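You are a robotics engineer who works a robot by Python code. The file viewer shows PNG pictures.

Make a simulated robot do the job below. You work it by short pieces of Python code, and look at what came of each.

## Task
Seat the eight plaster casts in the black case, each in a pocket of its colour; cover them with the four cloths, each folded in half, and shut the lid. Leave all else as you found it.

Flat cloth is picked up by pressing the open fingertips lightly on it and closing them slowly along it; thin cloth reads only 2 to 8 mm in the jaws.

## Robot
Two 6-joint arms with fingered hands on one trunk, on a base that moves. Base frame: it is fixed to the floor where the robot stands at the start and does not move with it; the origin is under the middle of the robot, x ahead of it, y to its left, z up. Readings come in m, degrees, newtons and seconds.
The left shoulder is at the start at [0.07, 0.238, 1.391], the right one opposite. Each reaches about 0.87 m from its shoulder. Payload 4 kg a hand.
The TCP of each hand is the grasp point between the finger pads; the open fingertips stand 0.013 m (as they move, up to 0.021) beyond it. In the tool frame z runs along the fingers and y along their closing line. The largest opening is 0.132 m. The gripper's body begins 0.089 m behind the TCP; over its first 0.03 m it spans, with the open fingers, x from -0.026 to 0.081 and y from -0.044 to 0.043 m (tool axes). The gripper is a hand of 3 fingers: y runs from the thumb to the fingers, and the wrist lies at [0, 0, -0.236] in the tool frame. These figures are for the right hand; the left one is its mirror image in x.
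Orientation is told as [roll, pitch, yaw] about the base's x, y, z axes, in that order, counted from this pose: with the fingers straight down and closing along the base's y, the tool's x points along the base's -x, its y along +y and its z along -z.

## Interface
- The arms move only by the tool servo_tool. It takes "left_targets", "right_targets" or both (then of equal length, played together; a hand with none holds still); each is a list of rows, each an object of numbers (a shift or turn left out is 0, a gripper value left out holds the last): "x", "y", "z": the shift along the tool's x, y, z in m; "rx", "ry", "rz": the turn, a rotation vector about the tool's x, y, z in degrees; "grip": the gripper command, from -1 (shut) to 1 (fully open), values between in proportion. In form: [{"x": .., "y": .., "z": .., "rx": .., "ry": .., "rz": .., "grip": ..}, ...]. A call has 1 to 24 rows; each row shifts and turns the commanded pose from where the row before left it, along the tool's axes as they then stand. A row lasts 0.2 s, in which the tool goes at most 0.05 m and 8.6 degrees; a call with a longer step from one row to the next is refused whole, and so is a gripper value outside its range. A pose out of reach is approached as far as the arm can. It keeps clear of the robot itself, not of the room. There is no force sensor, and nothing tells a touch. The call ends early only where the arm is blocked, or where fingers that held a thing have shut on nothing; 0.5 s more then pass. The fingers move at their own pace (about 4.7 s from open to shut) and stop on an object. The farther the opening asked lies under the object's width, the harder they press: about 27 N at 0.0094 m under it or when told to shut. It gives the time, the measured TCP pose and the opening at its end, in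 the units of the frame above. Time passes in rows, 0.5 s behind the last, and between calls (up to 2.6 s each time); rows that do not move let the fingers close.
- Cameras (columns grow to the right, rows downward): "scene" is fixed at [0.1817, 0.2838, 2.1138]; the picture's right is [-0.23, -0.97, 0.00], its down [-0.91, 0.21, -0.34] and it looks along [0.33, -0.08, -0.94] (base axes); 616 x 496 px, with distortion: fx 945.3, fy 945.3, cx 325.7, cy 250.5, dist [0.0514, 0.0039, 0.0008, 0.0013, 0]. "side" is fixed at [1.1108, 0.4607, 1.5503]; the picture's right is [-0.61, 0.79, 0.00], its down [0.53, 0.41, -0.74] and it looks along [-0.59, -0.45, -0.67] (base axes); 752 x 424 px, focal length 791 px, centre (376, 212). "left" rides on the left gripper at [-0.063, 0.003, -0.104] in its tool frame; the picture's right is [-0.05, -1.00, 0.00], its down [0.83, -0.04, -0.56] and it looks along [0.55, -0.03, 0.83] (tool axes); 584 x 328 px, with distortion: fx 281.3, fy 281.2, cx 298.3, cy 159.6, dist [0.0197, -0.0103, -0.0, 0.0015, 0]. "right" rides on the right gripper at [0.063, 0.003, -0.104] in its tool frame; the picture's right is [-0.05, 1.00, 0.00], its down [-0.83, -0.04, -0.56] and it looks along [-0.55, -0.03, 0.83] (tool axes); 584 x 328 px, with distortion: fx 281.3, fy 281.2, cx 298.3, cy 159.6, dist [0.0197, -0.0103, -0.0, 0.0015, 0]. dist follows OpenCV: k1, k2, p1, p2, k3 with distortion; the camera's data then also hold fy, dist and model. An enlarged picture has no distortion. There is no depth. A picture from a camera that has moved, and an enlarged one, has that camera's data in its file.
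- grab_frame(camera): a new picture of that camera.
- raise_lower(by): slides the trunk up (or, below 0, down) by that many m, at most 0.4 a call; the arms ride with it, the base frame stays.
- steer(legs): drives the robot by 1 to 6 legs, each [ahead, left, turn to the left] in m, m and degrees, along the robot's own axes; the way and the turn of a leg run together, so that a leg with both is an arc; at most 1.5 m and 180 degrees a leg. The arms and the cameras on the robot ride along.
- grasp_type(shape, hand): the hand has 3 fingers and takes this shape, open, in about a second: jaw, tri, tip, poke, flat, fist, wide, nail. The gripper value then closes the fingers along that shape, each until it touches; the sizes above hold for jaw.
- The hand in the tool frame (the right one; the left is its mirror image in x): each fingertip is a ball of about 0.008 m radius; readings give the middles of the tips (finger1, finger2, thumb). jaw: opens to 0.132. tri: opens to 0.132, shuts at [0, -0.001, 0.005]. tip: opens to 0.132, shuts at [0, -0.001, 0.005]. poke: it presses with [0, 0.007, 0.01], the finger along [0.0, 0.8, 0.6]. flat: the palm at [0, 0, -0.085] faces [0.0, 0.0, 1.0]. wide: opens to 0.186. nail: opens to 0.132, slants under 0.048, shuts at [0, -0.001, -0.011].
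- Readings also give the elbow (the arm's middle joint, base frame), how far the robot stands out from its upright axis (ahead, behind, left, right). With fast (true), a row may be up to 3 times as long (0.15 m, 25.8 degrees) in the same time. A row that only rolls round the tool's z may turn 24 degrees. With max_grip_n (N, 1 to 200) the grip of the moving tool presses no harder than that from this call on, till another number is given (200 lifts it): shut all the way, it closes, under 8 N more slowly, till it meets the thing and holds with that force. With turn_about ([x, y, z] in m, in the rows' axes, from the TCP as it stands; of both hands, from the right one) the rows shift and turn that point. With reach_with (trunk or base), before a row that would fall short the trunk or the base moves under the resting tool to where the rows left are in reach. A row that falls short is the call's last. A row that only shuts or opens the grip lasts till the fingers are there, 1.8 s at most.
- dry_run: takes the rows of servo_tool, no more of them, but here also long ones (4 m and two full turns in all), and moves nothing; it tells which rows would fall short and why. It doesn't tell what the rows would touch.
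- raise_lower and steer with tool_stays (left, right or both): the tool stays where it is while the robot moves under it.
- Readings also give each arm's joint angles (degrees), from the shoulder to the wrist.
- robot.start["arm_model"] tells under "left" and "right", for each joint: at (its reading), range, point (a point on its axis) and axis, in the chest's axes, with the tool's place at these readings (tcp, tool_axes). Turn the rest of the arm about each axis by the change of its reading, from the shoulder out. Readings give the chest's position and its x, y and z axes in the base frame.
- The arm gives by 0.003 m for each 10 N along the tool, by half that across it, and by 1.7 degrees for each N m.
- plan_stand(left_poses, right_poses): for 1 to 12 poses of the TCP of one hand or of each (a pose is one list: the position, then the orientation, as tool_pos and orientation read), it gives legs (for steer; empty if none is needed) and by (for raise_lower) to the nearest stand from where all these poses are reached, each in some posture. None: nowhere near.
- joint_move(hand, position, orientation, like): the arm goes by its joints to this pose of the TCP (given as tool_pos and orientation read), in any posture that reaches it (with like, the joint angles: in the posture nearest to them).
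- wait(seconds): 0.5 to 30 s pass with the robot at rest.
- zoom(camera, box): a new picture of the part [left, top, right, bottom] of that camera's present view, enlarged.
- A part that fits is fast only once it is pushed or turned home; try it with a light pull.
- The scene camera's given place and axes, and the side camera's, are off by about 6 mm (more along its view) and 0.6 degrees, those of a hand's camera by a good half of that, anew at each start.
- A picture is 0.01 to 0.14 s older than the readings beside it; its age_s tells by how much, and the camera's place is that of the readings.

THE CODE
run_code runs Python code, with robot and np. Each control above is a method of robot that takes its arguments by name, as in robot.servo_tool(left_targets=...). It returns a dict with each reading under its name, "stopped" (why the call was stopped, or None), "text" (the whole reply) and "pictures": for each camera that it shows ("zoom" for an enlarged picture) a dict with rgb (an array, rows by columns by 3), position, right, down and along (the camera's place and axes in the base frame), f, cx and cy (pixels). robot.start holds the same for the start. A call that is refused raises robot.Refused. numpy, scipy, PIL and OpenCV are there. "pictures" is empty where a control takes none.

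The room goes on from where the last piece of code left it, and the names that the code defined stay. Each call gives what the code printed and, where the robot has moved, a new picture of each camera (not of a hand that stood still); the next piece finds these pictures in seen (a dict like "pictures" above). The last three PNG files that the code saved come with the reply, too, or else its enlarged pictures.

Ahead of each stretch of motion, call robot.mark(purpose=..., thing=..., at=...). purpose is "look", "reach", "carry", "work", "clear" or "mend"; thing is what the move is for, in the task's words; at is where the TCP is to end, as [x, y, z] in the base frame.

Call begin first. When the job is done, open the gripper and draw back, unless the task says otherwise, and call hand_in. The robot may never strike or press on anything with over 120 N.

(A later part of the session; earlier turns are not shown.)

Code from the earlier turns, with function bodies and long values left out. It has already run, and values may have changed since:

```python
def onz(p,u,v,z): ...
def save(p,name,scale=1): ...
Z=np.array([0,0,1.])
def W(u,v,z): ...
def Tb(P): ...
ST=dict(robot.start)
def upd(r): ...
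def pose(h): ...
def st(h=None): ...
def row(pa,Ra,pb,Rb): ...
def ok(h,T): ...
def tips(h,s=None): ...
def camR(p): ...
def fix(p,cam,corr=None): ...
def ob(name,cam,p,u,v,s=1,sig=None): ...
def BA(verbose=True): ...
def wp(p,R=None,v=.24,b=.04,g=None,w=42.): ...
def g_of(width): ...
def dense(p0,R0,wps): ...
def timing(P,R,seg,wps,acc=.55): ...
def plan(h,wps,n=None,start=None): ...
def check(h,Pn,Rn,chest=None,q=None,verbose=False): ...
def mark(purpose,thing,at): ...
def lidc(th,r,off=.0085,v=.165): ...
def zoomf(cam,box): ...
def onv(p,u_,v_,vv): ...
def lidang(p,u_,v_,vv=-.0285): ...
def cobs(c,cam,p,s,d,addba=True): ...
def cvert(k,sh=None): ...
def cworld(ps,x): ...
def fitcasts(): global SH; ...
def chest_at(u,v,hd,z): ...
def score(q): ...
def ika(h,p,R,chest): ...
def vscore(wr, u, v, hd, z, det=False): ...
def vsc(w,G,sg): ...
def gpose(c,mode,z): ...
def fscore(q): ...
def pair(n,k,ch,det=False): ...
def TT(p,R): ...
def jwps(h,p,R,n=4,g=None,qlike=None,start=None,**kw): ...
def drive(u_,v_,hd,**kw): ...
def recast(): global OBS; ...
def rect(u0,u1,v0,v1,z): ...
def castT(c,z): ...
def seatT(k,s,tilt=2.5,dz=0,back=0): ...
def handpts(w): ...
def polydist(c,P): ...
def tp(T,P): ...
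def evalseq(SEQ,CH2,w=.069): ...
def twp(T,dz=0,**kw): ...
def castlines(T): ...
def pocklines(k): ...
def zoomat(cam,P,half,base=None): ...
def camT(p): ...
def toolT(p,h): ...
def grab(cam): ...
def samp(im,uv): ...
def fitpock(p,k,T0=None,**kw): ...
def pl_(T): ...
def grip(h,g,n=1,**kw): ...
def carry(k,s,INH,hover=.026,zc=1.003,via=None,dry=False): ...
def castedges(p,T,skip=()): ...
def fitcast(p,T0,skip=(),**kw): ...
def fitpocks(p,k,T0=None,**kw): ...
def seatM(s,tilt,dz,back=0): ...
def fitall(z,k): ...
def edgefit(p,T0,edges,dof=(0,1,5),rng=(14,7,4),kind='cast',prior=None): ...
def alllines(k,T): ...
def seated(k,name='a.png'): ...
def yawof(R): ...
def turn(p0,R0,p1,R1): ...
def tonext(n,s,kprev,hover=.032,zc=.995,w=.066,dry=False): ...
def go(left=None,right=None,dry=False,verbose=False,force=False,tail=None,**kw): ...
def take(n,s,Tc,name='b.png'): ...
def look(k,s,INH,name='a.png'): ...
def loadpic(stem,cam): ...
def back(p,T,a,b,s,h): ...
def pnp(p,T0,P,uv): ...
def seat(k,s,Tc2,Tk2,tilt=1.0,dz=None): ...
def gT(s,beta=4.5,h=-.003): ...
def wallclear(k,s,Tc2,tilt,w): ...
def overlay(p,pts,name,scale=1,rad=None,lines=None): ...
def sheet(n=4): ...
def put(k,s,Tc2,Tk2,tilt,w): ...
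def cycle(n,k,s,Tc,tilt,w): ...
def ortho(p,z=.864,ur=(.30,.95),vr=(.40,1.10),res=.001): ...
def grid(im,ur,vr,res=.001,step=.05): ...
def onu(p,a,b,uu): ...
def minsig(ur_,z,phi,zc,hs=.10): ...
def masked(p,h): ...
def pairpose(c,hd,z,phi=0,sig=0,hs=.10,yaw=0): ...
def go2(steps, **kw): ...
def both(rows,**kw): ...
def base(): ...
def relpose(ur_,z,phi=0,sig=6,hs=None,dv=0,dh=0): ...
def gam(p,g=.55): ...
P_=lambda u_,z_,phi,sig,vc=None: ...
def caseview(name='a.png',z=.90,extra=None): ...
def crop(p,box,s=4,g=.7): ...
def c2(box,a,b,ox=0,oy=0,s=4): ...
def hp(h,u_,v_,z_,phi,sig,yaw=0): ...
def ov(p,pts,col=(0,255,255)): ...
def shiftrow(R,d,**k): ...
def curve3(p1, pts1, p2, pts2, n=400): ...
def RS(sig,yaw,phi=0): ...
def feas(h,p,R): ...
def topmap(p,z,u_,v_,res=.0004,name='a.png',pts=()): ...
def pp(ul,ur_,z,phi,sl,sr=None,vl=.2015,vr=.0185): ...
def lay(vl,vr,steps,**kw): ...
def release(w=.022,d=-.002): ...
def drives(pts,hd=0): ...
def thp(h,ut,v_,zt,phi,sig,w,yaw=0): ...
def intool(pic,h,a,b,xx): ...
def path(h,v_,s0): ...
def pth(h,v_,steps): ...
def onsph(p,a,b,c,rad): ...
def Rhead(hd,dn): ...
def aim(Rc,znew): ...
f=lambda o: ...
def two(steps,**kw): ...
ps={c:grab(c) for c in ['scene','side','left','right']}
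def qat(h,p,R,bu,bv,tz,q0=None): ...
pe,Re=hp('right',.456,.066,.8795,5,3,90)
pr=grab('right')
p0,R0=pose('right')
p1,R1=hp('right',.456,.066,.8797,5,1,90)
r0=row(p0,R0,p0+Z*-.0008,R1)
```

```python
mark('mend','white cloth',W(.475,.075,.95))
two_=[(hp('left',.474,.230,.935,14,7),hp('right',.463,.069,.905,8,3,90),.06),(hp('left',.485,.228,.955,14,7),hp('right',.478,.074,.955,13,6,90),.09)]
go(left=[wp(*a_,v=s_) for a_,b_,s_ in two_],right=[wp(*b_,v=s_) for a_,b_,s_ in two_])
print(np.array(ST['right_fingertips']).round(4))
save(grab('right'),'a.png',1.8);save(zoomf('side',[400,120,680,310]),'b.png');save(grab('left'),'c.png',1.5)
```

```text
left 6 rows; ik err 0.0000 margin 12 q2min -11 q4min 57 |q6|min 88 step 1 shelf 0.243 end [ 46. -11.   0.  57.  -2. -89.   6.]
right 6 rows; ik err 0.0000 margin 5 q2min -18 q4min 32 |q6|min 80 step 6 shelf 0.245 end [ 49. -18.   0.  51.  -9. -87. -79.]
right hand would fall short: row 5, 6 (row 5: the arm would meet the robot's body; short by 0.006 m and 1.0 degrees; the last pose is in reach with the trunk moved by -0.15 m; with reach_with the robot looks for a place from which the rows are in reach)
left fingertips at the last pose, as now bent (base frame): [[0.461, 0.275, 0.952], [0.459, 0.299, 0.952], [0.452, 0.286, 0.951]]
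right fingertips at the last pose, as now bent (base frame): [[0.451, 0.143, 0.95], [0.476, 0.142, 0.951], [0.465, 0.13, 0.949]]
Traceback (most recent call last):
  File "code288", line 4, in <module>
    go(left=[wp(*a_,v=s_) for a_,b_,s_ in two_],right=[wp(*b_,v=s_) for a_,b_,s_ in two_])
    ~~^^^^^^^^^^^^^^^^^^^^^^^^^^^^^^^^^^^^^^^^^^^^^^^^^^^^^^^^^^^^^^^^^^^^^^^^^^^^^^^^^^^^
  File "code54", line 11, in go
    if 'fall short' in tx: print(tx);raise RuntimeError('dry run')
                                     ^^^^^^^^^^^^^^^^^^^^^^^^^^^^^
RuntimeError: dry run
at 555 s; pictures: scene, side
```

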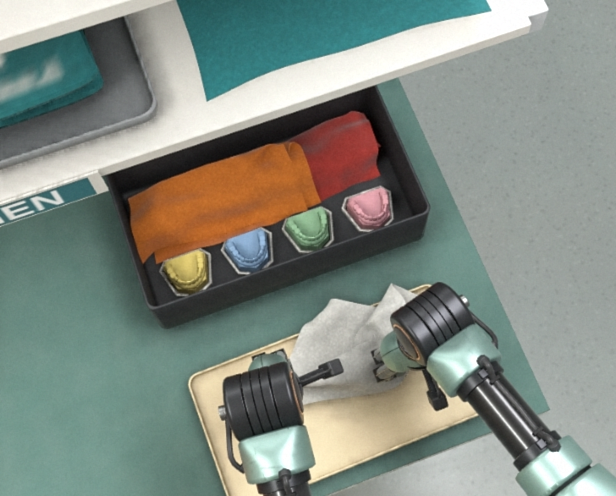

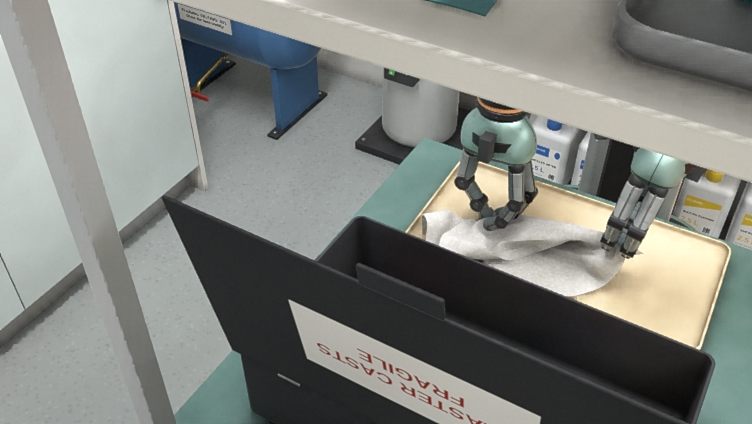

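```python
two_=[(hp('left',.474,.228,.935,13,7),hp('right',.463,.066,.905,7,5,90),.06),(hp('left',.487,.220,.955,13,7),hp('right',.480,.064,.955,11,10,90),.09)]
go(left=[wp(*a_,v=s_) for a_,b_,s_ in two_],right=[wp(*b_,v=s_) for a_,b_,s_ in two_])
print(np.array(ST['right_fingertips']).round(4))
save(grab('right'),'a.png',1.8);save(zoomf('side',[400,120,680,310]),'b.png');save(grab('left'),'c.png',1.5)
```

```text
left 6 rows; ik err 0.0000 margin 11 q2min -12 q4min 54 |q6|min 88 step 1 shelf 0.238 end [ 48. -12.   0.  54.  -2. -89.   7.]
right 6 rows; ik err 0.0000 margin 6 q2min -17 q4min 31 |q6|min 80 step 5 shelf 0.238 end [ 50. -15.   0.  49.  -2. -88. -80.]
left at [0.4869 0.2201 0.9547] err mm [-0.1  0.1 -0.3] w 0.0 t 556.3
right at [0.4787 0.0643 0.9536] err mm [-1.3  0.3 -1.4] w 0.0 t 556.3
[[ 0.0114  0.0107  0.0021]
 [-0.012   0.0072  0.0055]
 [-0.0005 -0.0025  0.0036]]
at 556 s; pictures: scene, right, left, side, a.png, b.png, c.png
```

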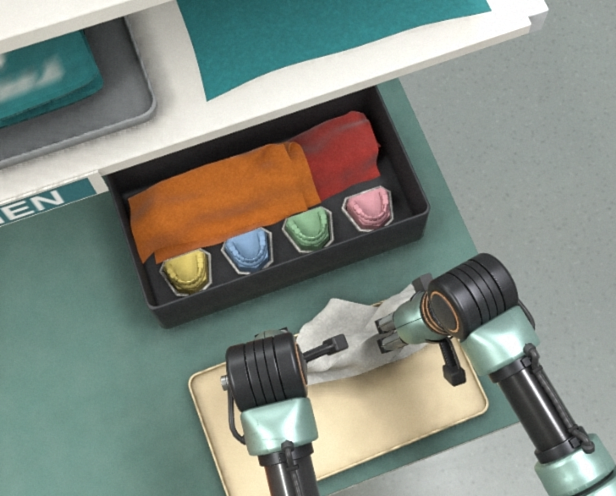

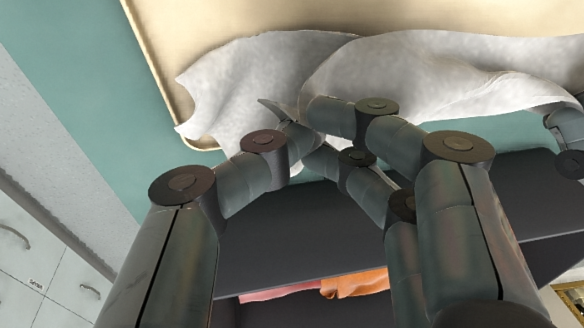

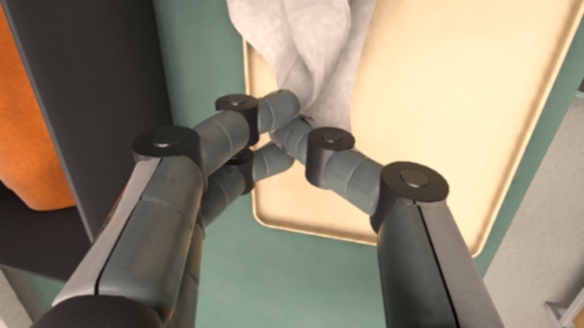

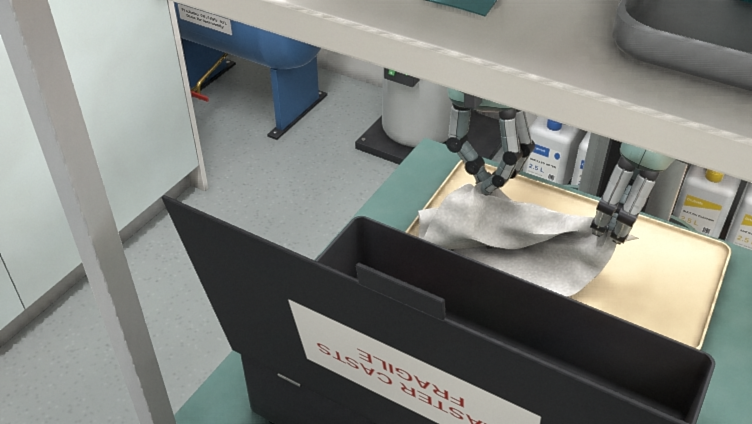

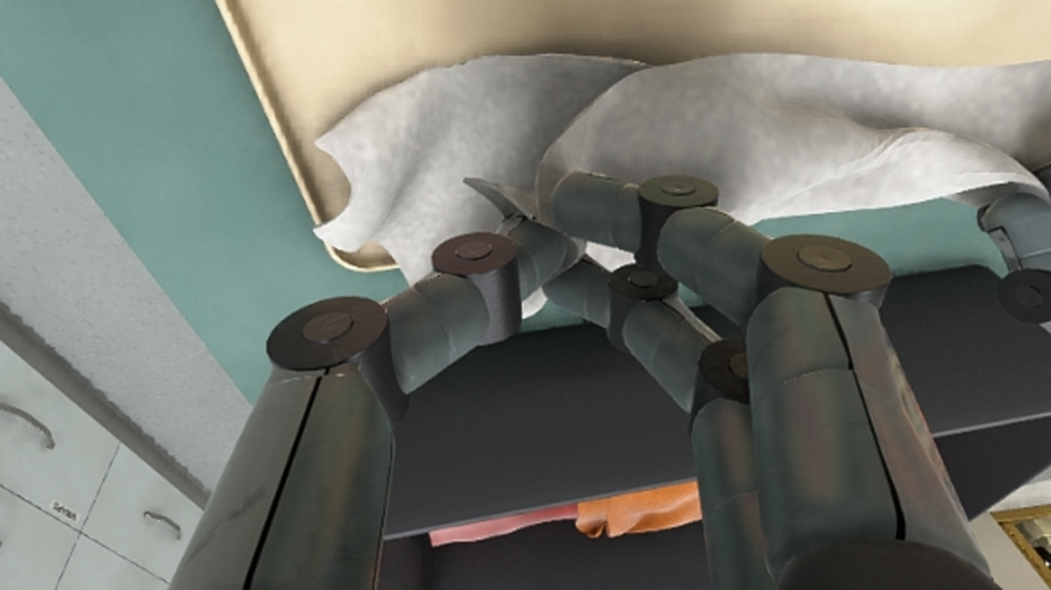

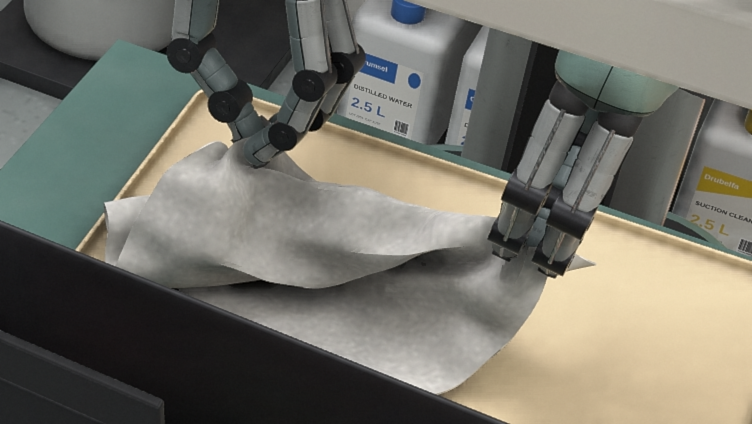

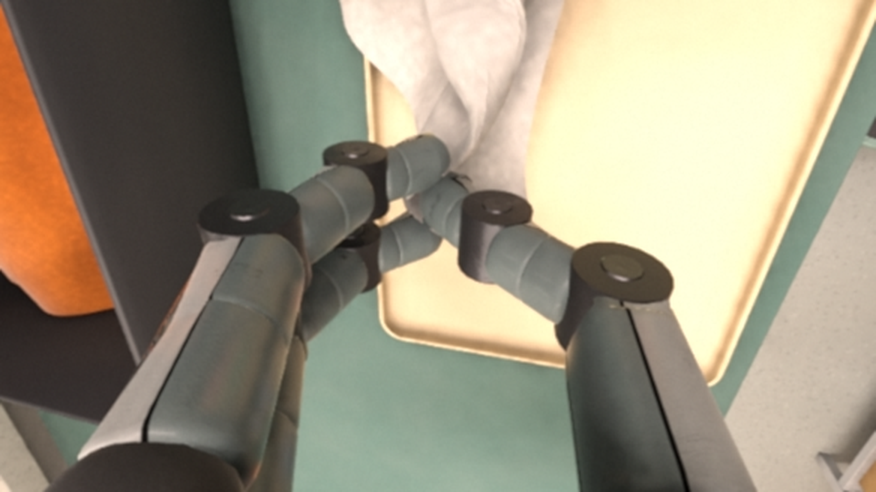

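```python
mark('mend','white cloth',W(.56,.06,1.11))
two_=[(hp('left',.515,.214,1.01,15,7),hp('right',.512,.060,1.03,15,10,90),.10),(hp('left',.558,.210,1.07,20,7),hp('right',.558,.056,1.11,21,9,90),.10)]
go(left=[wp(*a_,v=s_) for a_,b_,s_ in two_],right=[wp(*b_,v=s_) for a_,b_,s_ in two_])
print(np.array(ST['right_fingertips']).round(4))
save(grab('right'),'a.png',1.8);save(zoomf('side',[330,90,690,310]),'b.png');save(grab('left'),'c.png',1.5)
```

```text
left 10 rows; ik err 0.0000 margin 11 q2min -12 q4min 38 |q6|min 85 step 3 shelf 0.138 end [ 67. -11.   0.  38.  -1. -85.   8.]
right 10 rows; ik err 0.0000 margin 8 q2min -15 q4min 38 |q6|min 87 step 3 shelf 0.129 end [ 70. -14.   0.  38.  -0. -87. -80.]
left at [0.5588 0.2103 1.0705] err mm [0.8 0.3 0.5] w 0.0 t 559.9
right at [0.5575 0.0551 1.1101] err mm [-0.5 -0.9  0.1] w 0.0 t 559.9
[[ 0.0114  0.0107  0.0021]
 [-0.012   0.0072  0.0055]
 [-0.0005 -0.0025  0.0036]]
at 561 s; pictures: scene, right, left, side, a.png, b.png, c.png
```

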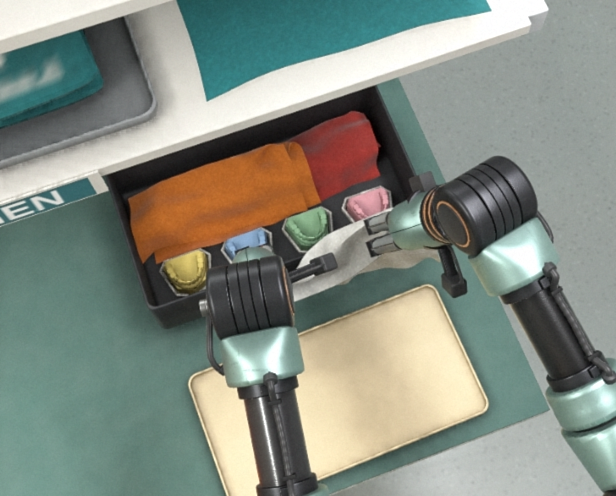

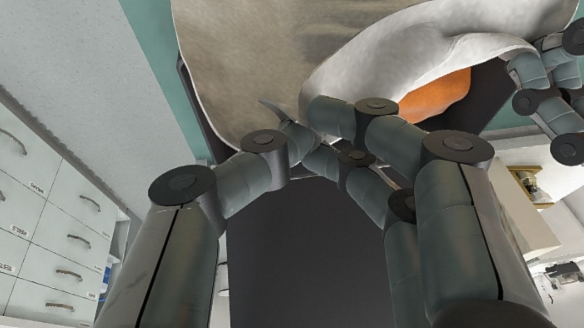

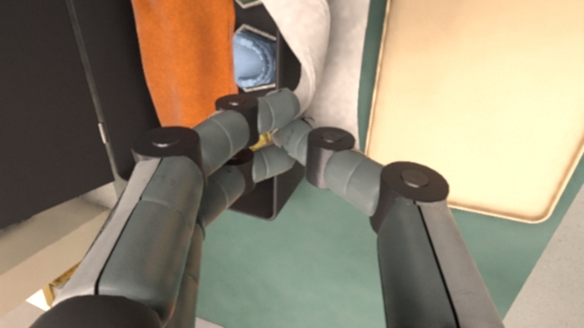

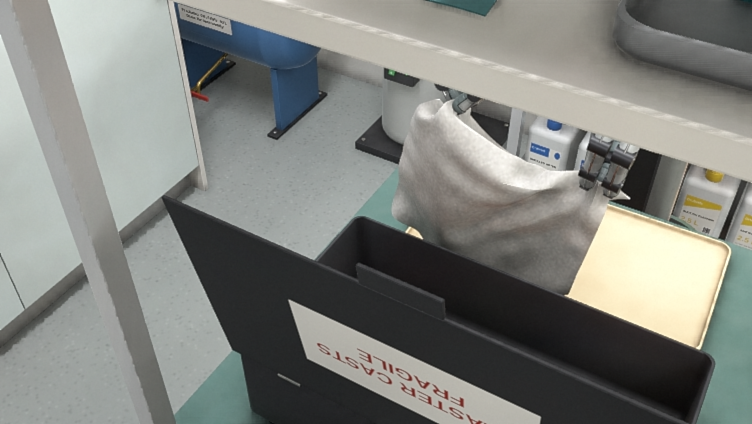

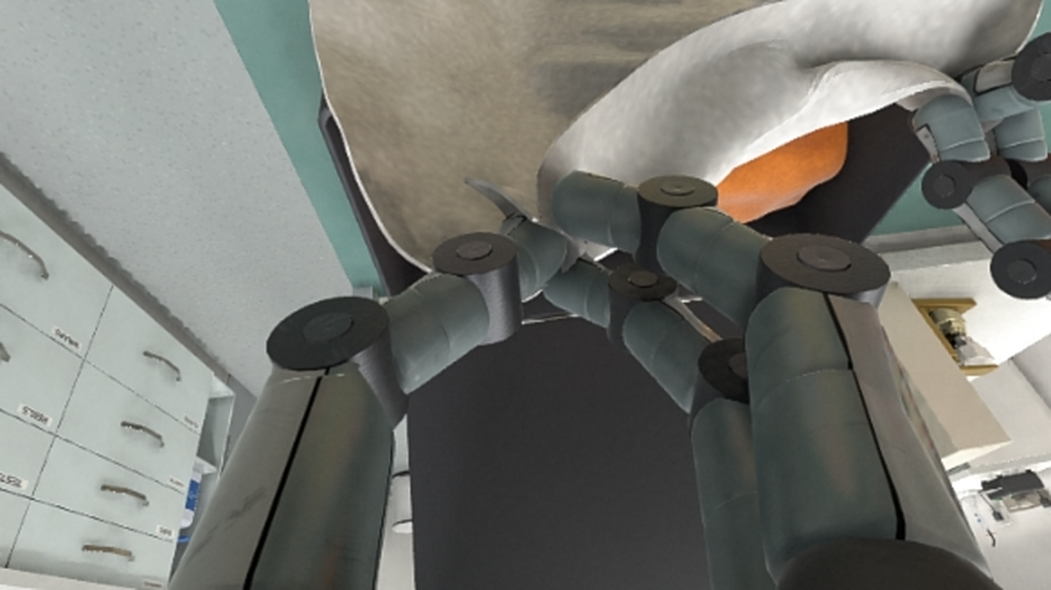

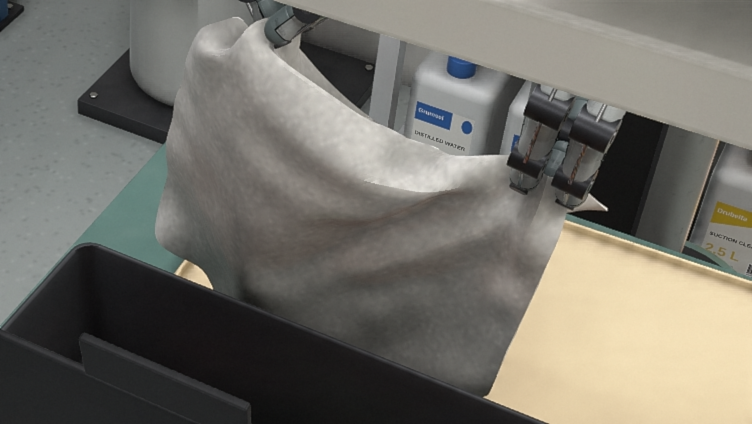

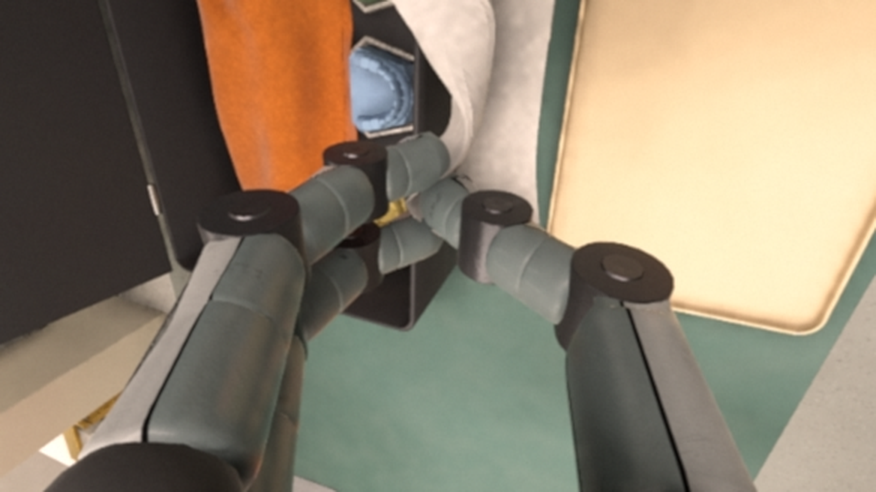

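```python
z1=zoomf('scene',[270,190,470,330]);save(z1,'a.png',1.5)
z2=zoomf('left',[230,0,430,160]);save(z2,'b.png',1.5)
print(z1['rgb'].shape,z2['rgb'].shape)
```

```text
(500, 616, 3) (327, 584, 3)
at 561 s; pictures: a.png, b.png
```

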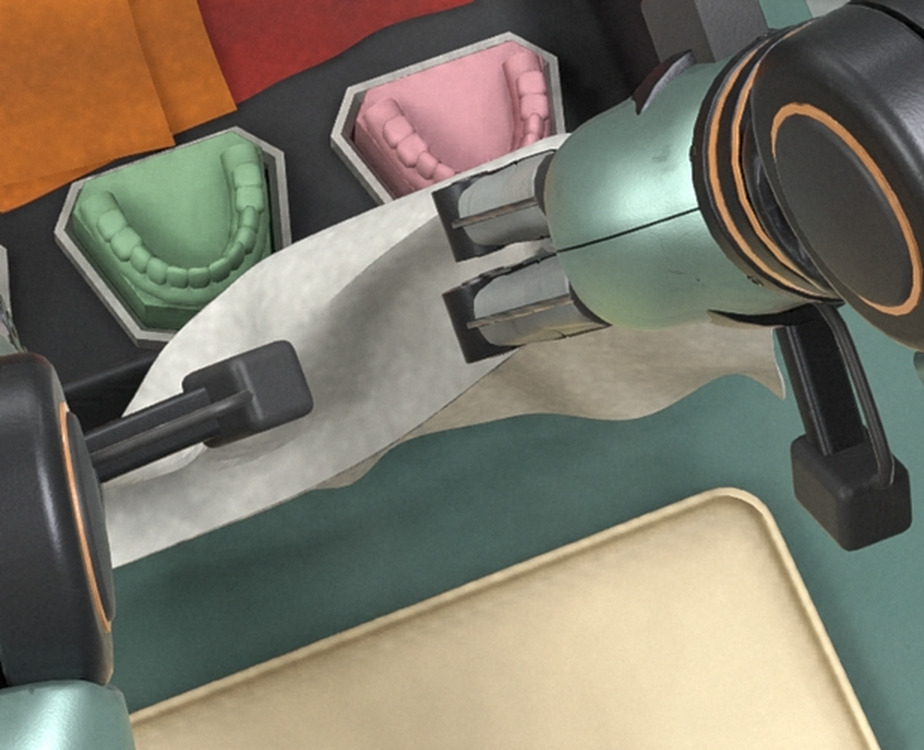

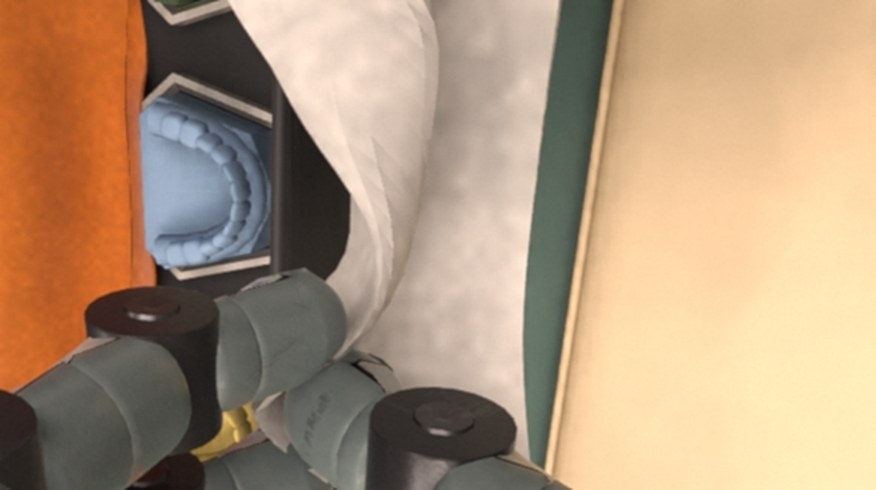

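```python
for px in [(783,399),(740,374),(620,419),(520,414),(420,437),(345,487)]:
    print(px,[Tb(onz(z1,px[0]/1.5,px[1]/1.5,z_)).round(3) for z_ in(.87,.89,.91)])
```

```text
(783, 399) [array([ 0.568, -0.029,  0.87 ]), array([ 0.562, -0.024,  0.89 ]), array([ 0.556, -0.02 ,  0.91 ])]
(740, 374) [array([ 0.58, -0.02,  0.87]), array([ 0.574, -0.016,  0.89 ]), array([ 0.568, -0.011,  0.91 ])]
(620, 419) [array([0.579, 0.019, 0.87 ]), array([0.573, 0.023, 0.89 ]), array([0.567, 0.027, 0.91 ])]
(520, 414) [array([0.591, 0.046, 0.87 ]), array([0.585, 0.05 , 0.89 ]), array([0.579, 0.053, 0.91 ])]
(420, 437) [array([0.595, 0.077, 0.87 ]), array([0.589, 0.08 , 0.89 ]), array([0.583, 0.083, 0.91 ])]
(345, 487) [array([0.589, 0.104, 0.87 ]), array([0.583, 0.106, 0.89 ]), array([0.577, 0.109, 0.91 ])]
at 561 s; pictures: none, as the robot has not moved
```

```python
mark('mend','white cloth',W(.42,.085,.955))
two_=[(hp('left',.552,.236,1.052,18,5),hp('right',.550,.082,1.092,18,14,90),.09),
      (hp('left',.520,.240,1.012,11,6),hp('right',.517,.085,1.052,11,17,90),.10),
      (hp('left',.426,.240,.917,-2,9),hp('right',.422,.085,.955,-4,22,90),.10)]
go(left=[wp(*a_,v=s_,b=.02) for a_,b_,s_ in two_],right=[wp(*b_,v=s_,b=.02) for a_,b_,s_ in two_])
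z1=zoomf('scene',[240,230,470,420]);save(z1,'a.png',1.5);save(zoomf('side',[400,120,700,320]),'b.png')
topmap(z1,.868,(.36,.62),(-.03,.30),name='c.png')
```

```text
left 12 rows; ik err 0.0000 margin 12 q2min -11 q4min 39 |q6|min 85 step 2 shelf 0.140 end [  46.   -8.    0.   52.    4. -100.    7.]
right 12 rows; ik err 0.0000 margin 9 q2min -14 q4min 35 |q6|min 85 step 3 shelf 0.129 end [  49.  -12.    0.   51.   14. -100.  -77.]
left at [0.4253 0.2402 0.9171] err mm [-0.7  0.2  0.1] w 0.0 t 564.5
right at [0.4226 0.0856 0.9555] err mm [0.6 0.6 0.5] w 0.0 t 564.5
at 565 s; pictures: scene, right, left, side, a.png, b.png, c.png
```

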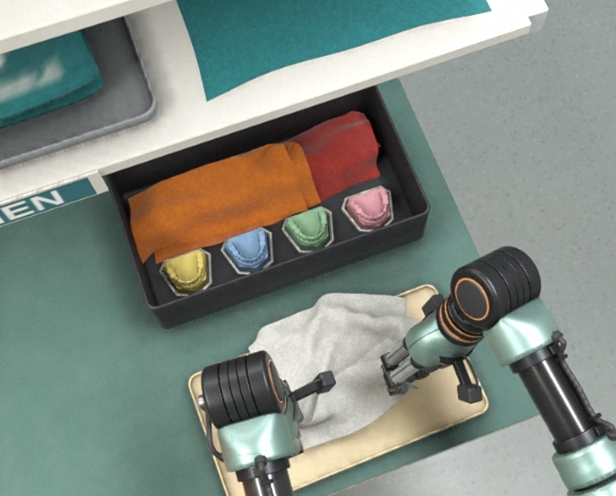

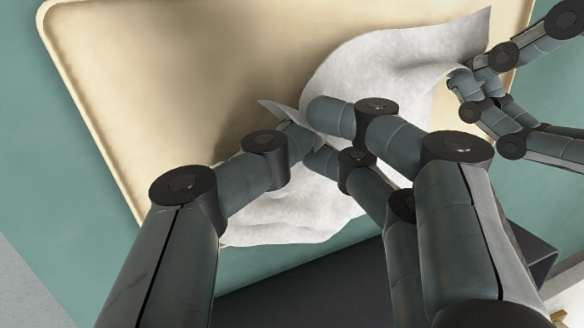

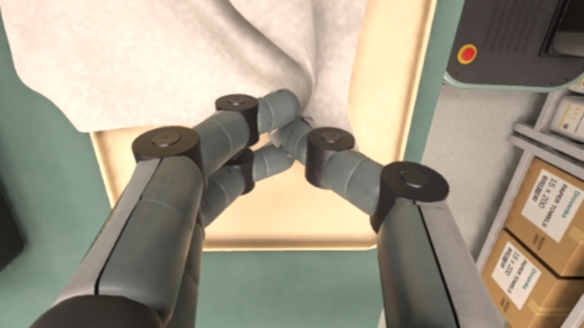

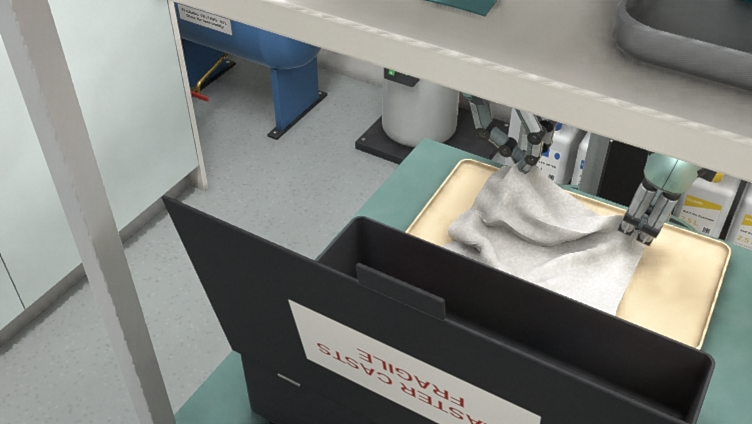

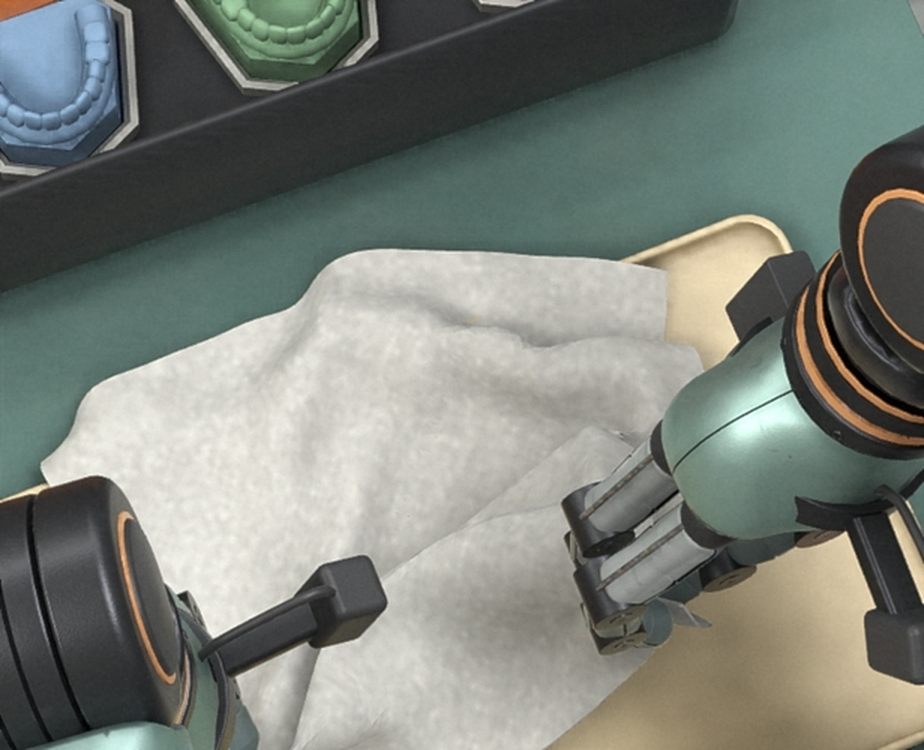

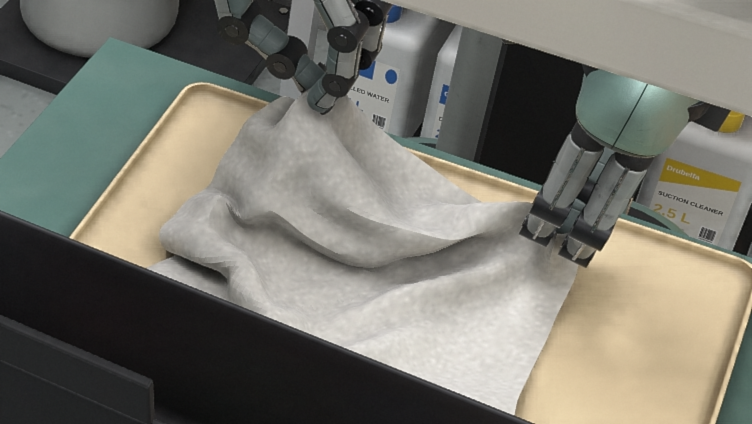

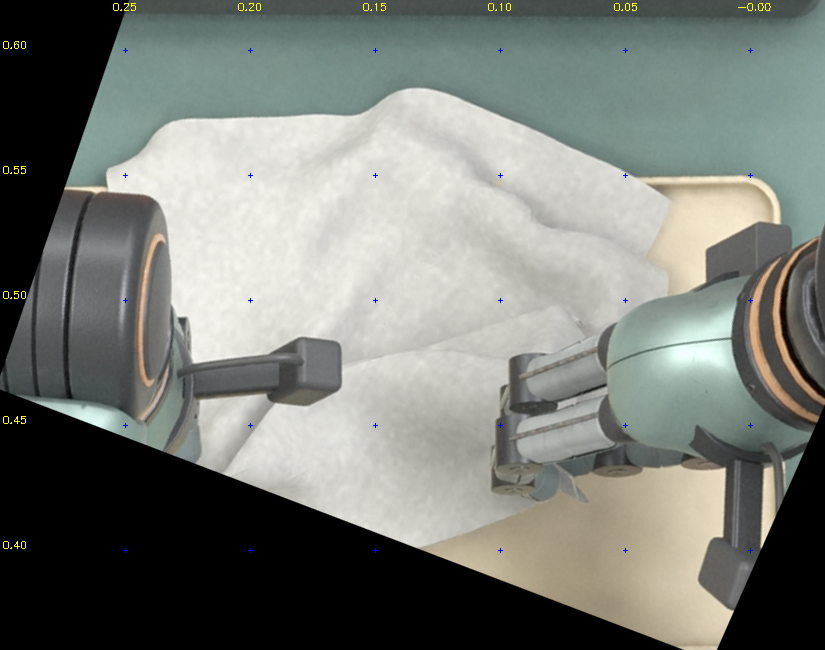

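```python
save(zoomf('left',[0,0,240,160]),'a.png',1.6);save(zoomf('scene',[235,280,345,380]),'b.png',1.4);save(zoomf('right',[190,130,410,260]),'c.png',1.6)
```

```text
at 565 s; pictures: a.png, b.png, c.png
```

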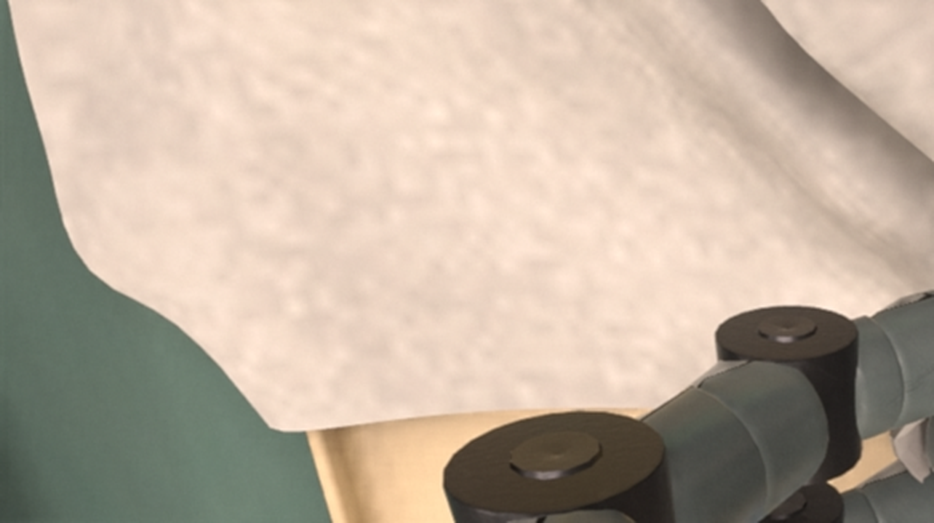

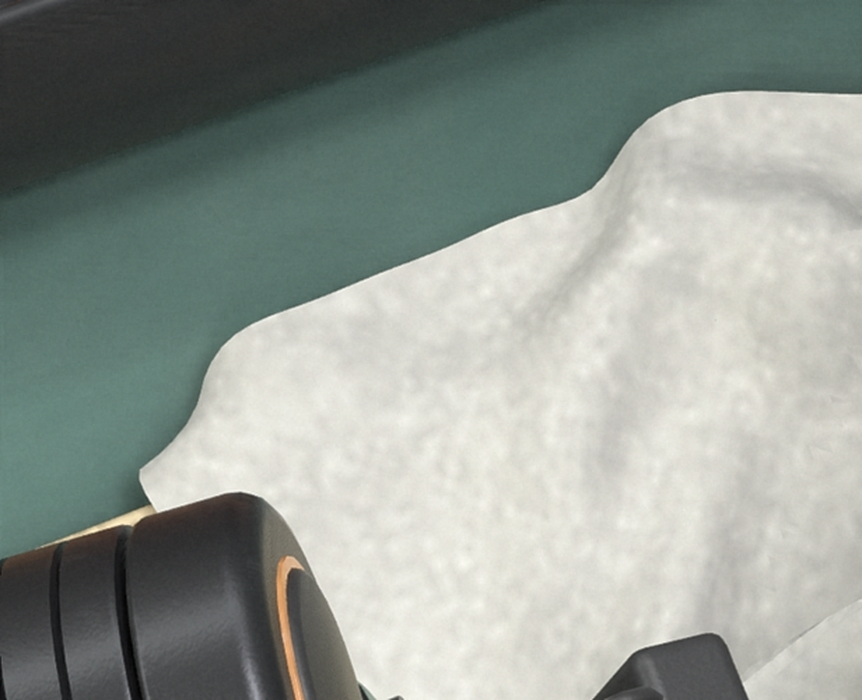

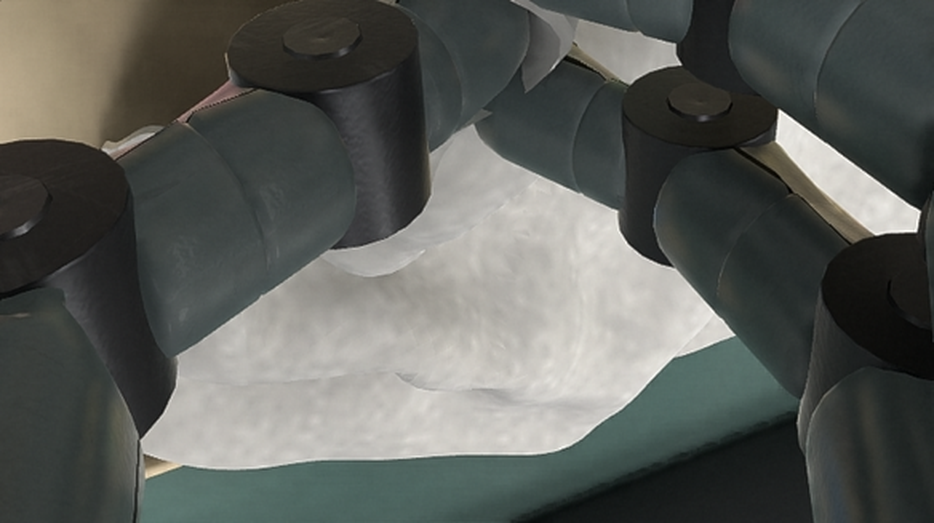

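```python
mark('mend','white cloth',W(.345,.078,.902))
two_=[(hp('left',.398,.243,.892,-8,10),hp('right',.345,.076,.902,-14,25,90),.07)]
go(left=[wp(*a_,v=s_,b=.02) for a_,b_,s_ in two_],right=[wp(*b_,v=s_,b=.02) for a_,b_,s_ in two_])
z1=zoomf('scene',[240,260,480,470]);save(zoomf('side',[400,120,700,320]),'b.png')
topmap(z1,.868,(.32,.62),(-.03,.30),name='c.png')
```

```text
left 8 rows; ik err 0.0000 margin 13 q2min -8 q4min 50 |q6|min 100 step 0 shelf 0.266 end [  45.   -7.    0.   50.    6. -102.    7.]
right 8 rows; ik err 0.0000 margin 8 q2min -12 q4min 52 |q6|min 101 step 2 shelf 0.251 end [  37.  -11.    0.   60.   19. -107.  -75.]
left at [0.3983 0.2429 0.892 ] err mm [ 0.3 -0.1  0. ] w 0.0 t 566.7
right at [0.3445 0.0753 0.9024] err mm [-0.5 -0.7  0.4] w 0.0 t 566.7
at 567 s; pictures: scene, right, left, side, b.png, c.png
```

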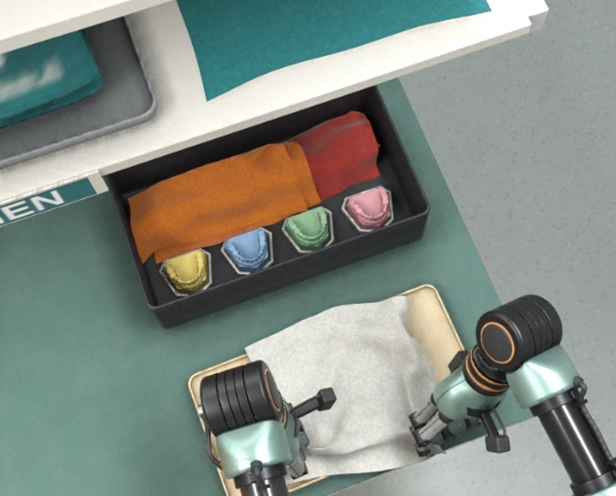

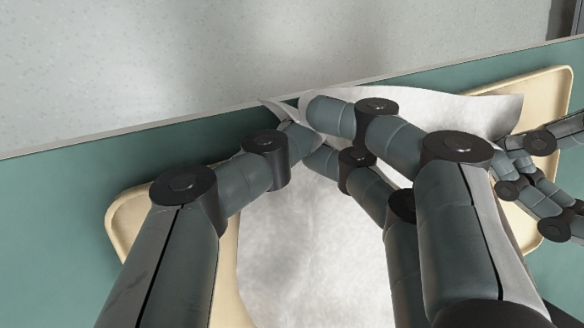

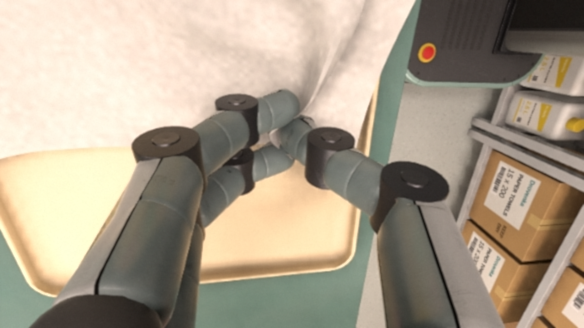

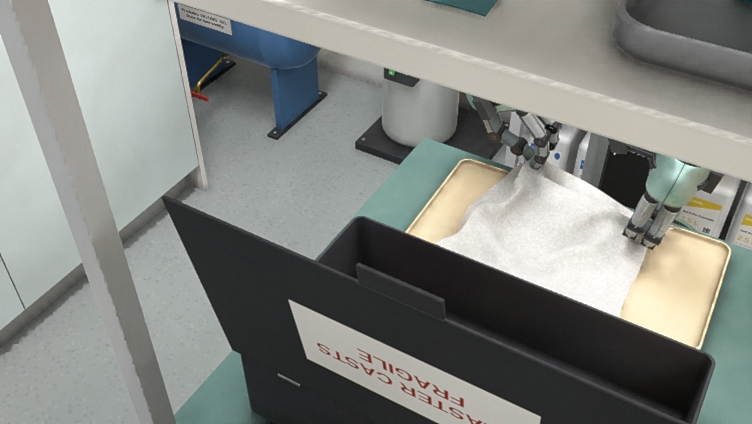

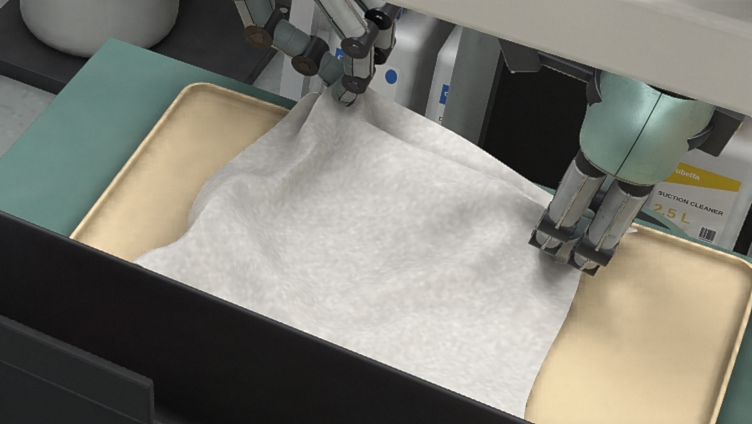

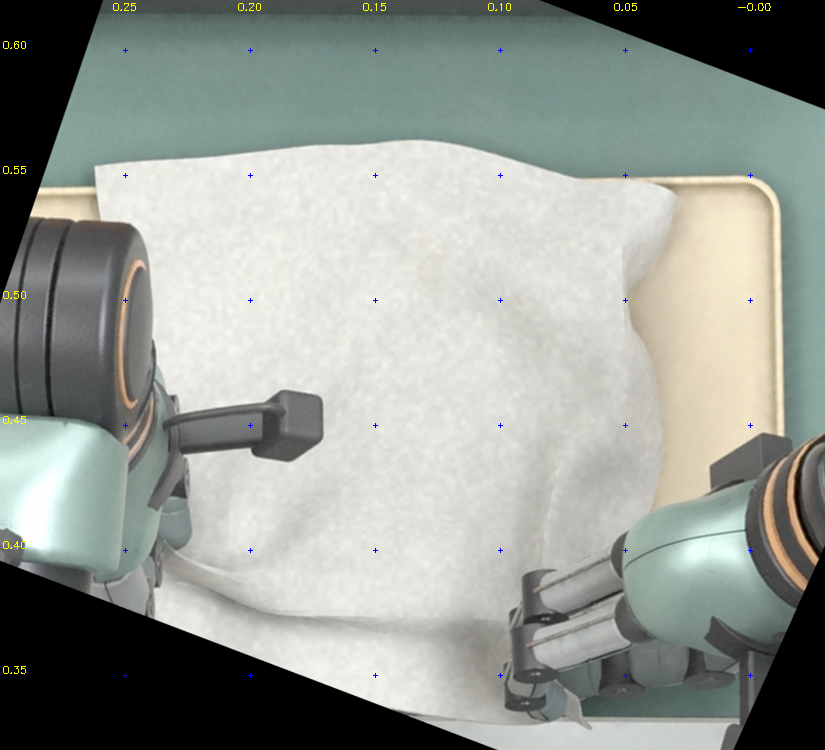

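```python
for z_ in(.878,.93):
  for v_ in(.058,.066):
    for sg in(2,4,6): print(z_,v_,sg,feas('right',*hp('right',.435,v_,z_,0,sg)))
print(feas('left',*hp('left',.432,.228,.878,0,1)))
```

```text
0.878 0.058 2 (True, array([ 53., -16.,   0.,  31.,  -8., -85.,  14.]))
0.878 0.058 4 (True, array([ 52., -16.,   0.,  33.,  -6., -85.,  13.]))
0.878 0.058 6 (True, array([ 51., -15.,   0.,  34.,  -3., -85.,  12.]))
0.878 0.066 2 (True, array([ 54., -17.,   0.,  28.,  -8., -83.,  15.]))
0.878 0.066 4 (True, array([ 53., -16.,   0.,  31.,  -6., -84.,  14.]))
0.878 0.066 6 (True, array([ 52., -16.,   0.,  33.,  -4., -85.,  13.]))
0.93 0.058 2 (True, array([ 51., -17.,   0.,  43.,  -9., -95.,  13.]))
0.93 0.058 4 (True, array([ 51., -17.,   0.,  45.,  -7., -96.,  12.]))
0.93 0.058 6 (True, array([ 50., -16.,   0.,  46.,  -4., -96.,  12.]))
0.93 0.066 2 (True, array([ 52., -18.,   0.,  42.,  -9., -95.,  14.]))
0.93 0.066 4 (True, array([ 51., -17.,   0.,  43.,  -7., -95.,  13.]))
0.93 0.066 6 (True, array([ 51., -17.,   0.,  45.,  -5., -95.,  12.]))
(True, array([ 48., -12.,   0.,  42.,  -7., -90.,   9.]))
at 567 s; pictures: scene, side
```

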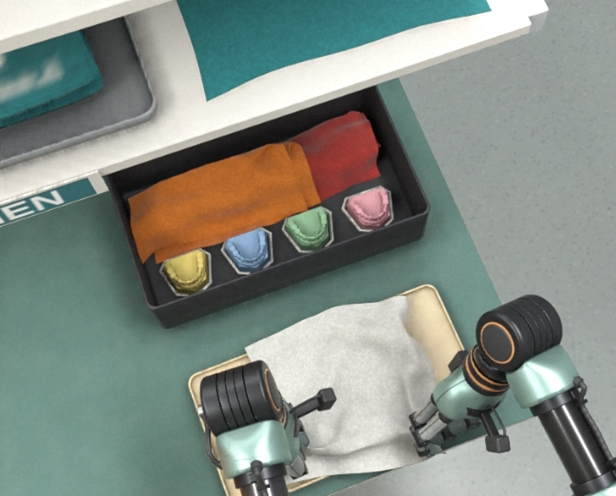

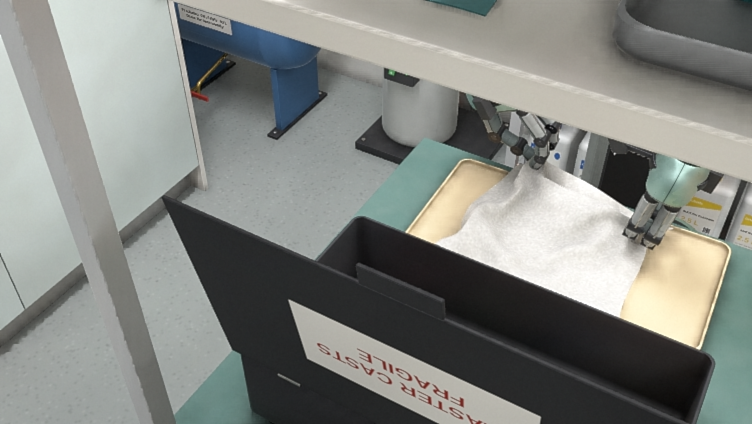

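```python
mark('clear','white cloth',W(.35,.074,.93))
release(.04,-.001)
mark('reach','white cloth',W(.433,.062,.94))
go(left=[wp(*hp('left',.40,.243,.925,-6,9),v=.08,b=.015),wp(*hp('left',.430,.230,.945,0,3),v=.1)],
   right=[wp(*hp('right',.347,.074,.935,-13,24,88),v=.08,b=.015),wp(*hp('right',.433,.062,.945,0,7,0),v=.12)])
z1=zoomf('scene',[240,260,480,490]);save(zoomf('side',[400,120,700,320]),'b.png')
pl=grab('left');pr=grab('right')
A=np.hstack([grid(ortho(gam(p_,.9),.869,(.30,.60),vv,.0004),(.30,.60),vv,.0004) for p_,vv in((pl,(.13,.31)),(pr,(-.02,.16)))]);save(A,'a.png')
topmap(z1,.868,(.30,.60),(-.03,.30),name='c.png')
```

```text
None 0.0411 0.0403
left 14 rows; ik err 0.0000 margin 9 q2min -12 q4min 52 |q6|min 102 step 1 shelf 0.243 end [  47.  -12.    0.   55.   -5. -102.    8.]
right 14 rows; ik err 0.0000 margin 4 q2min -16 q4min 49 |q6|min 98 step 8 shelf 0.242 end [ 50. -16.   0.  49.  -4. -98.  12.]
left at [0.4302 0.2301 0.9452] err mm [0.2 0.1 0.2] w 0.0407 t 571.3
right at [0.4334 0.0617 0.9448] err mm [ 0.4 -0.3 -0.2] w 0.04 t 571.3
at 571 s; pictures: scene, right, left, side, b.png, a.png, c.png
```

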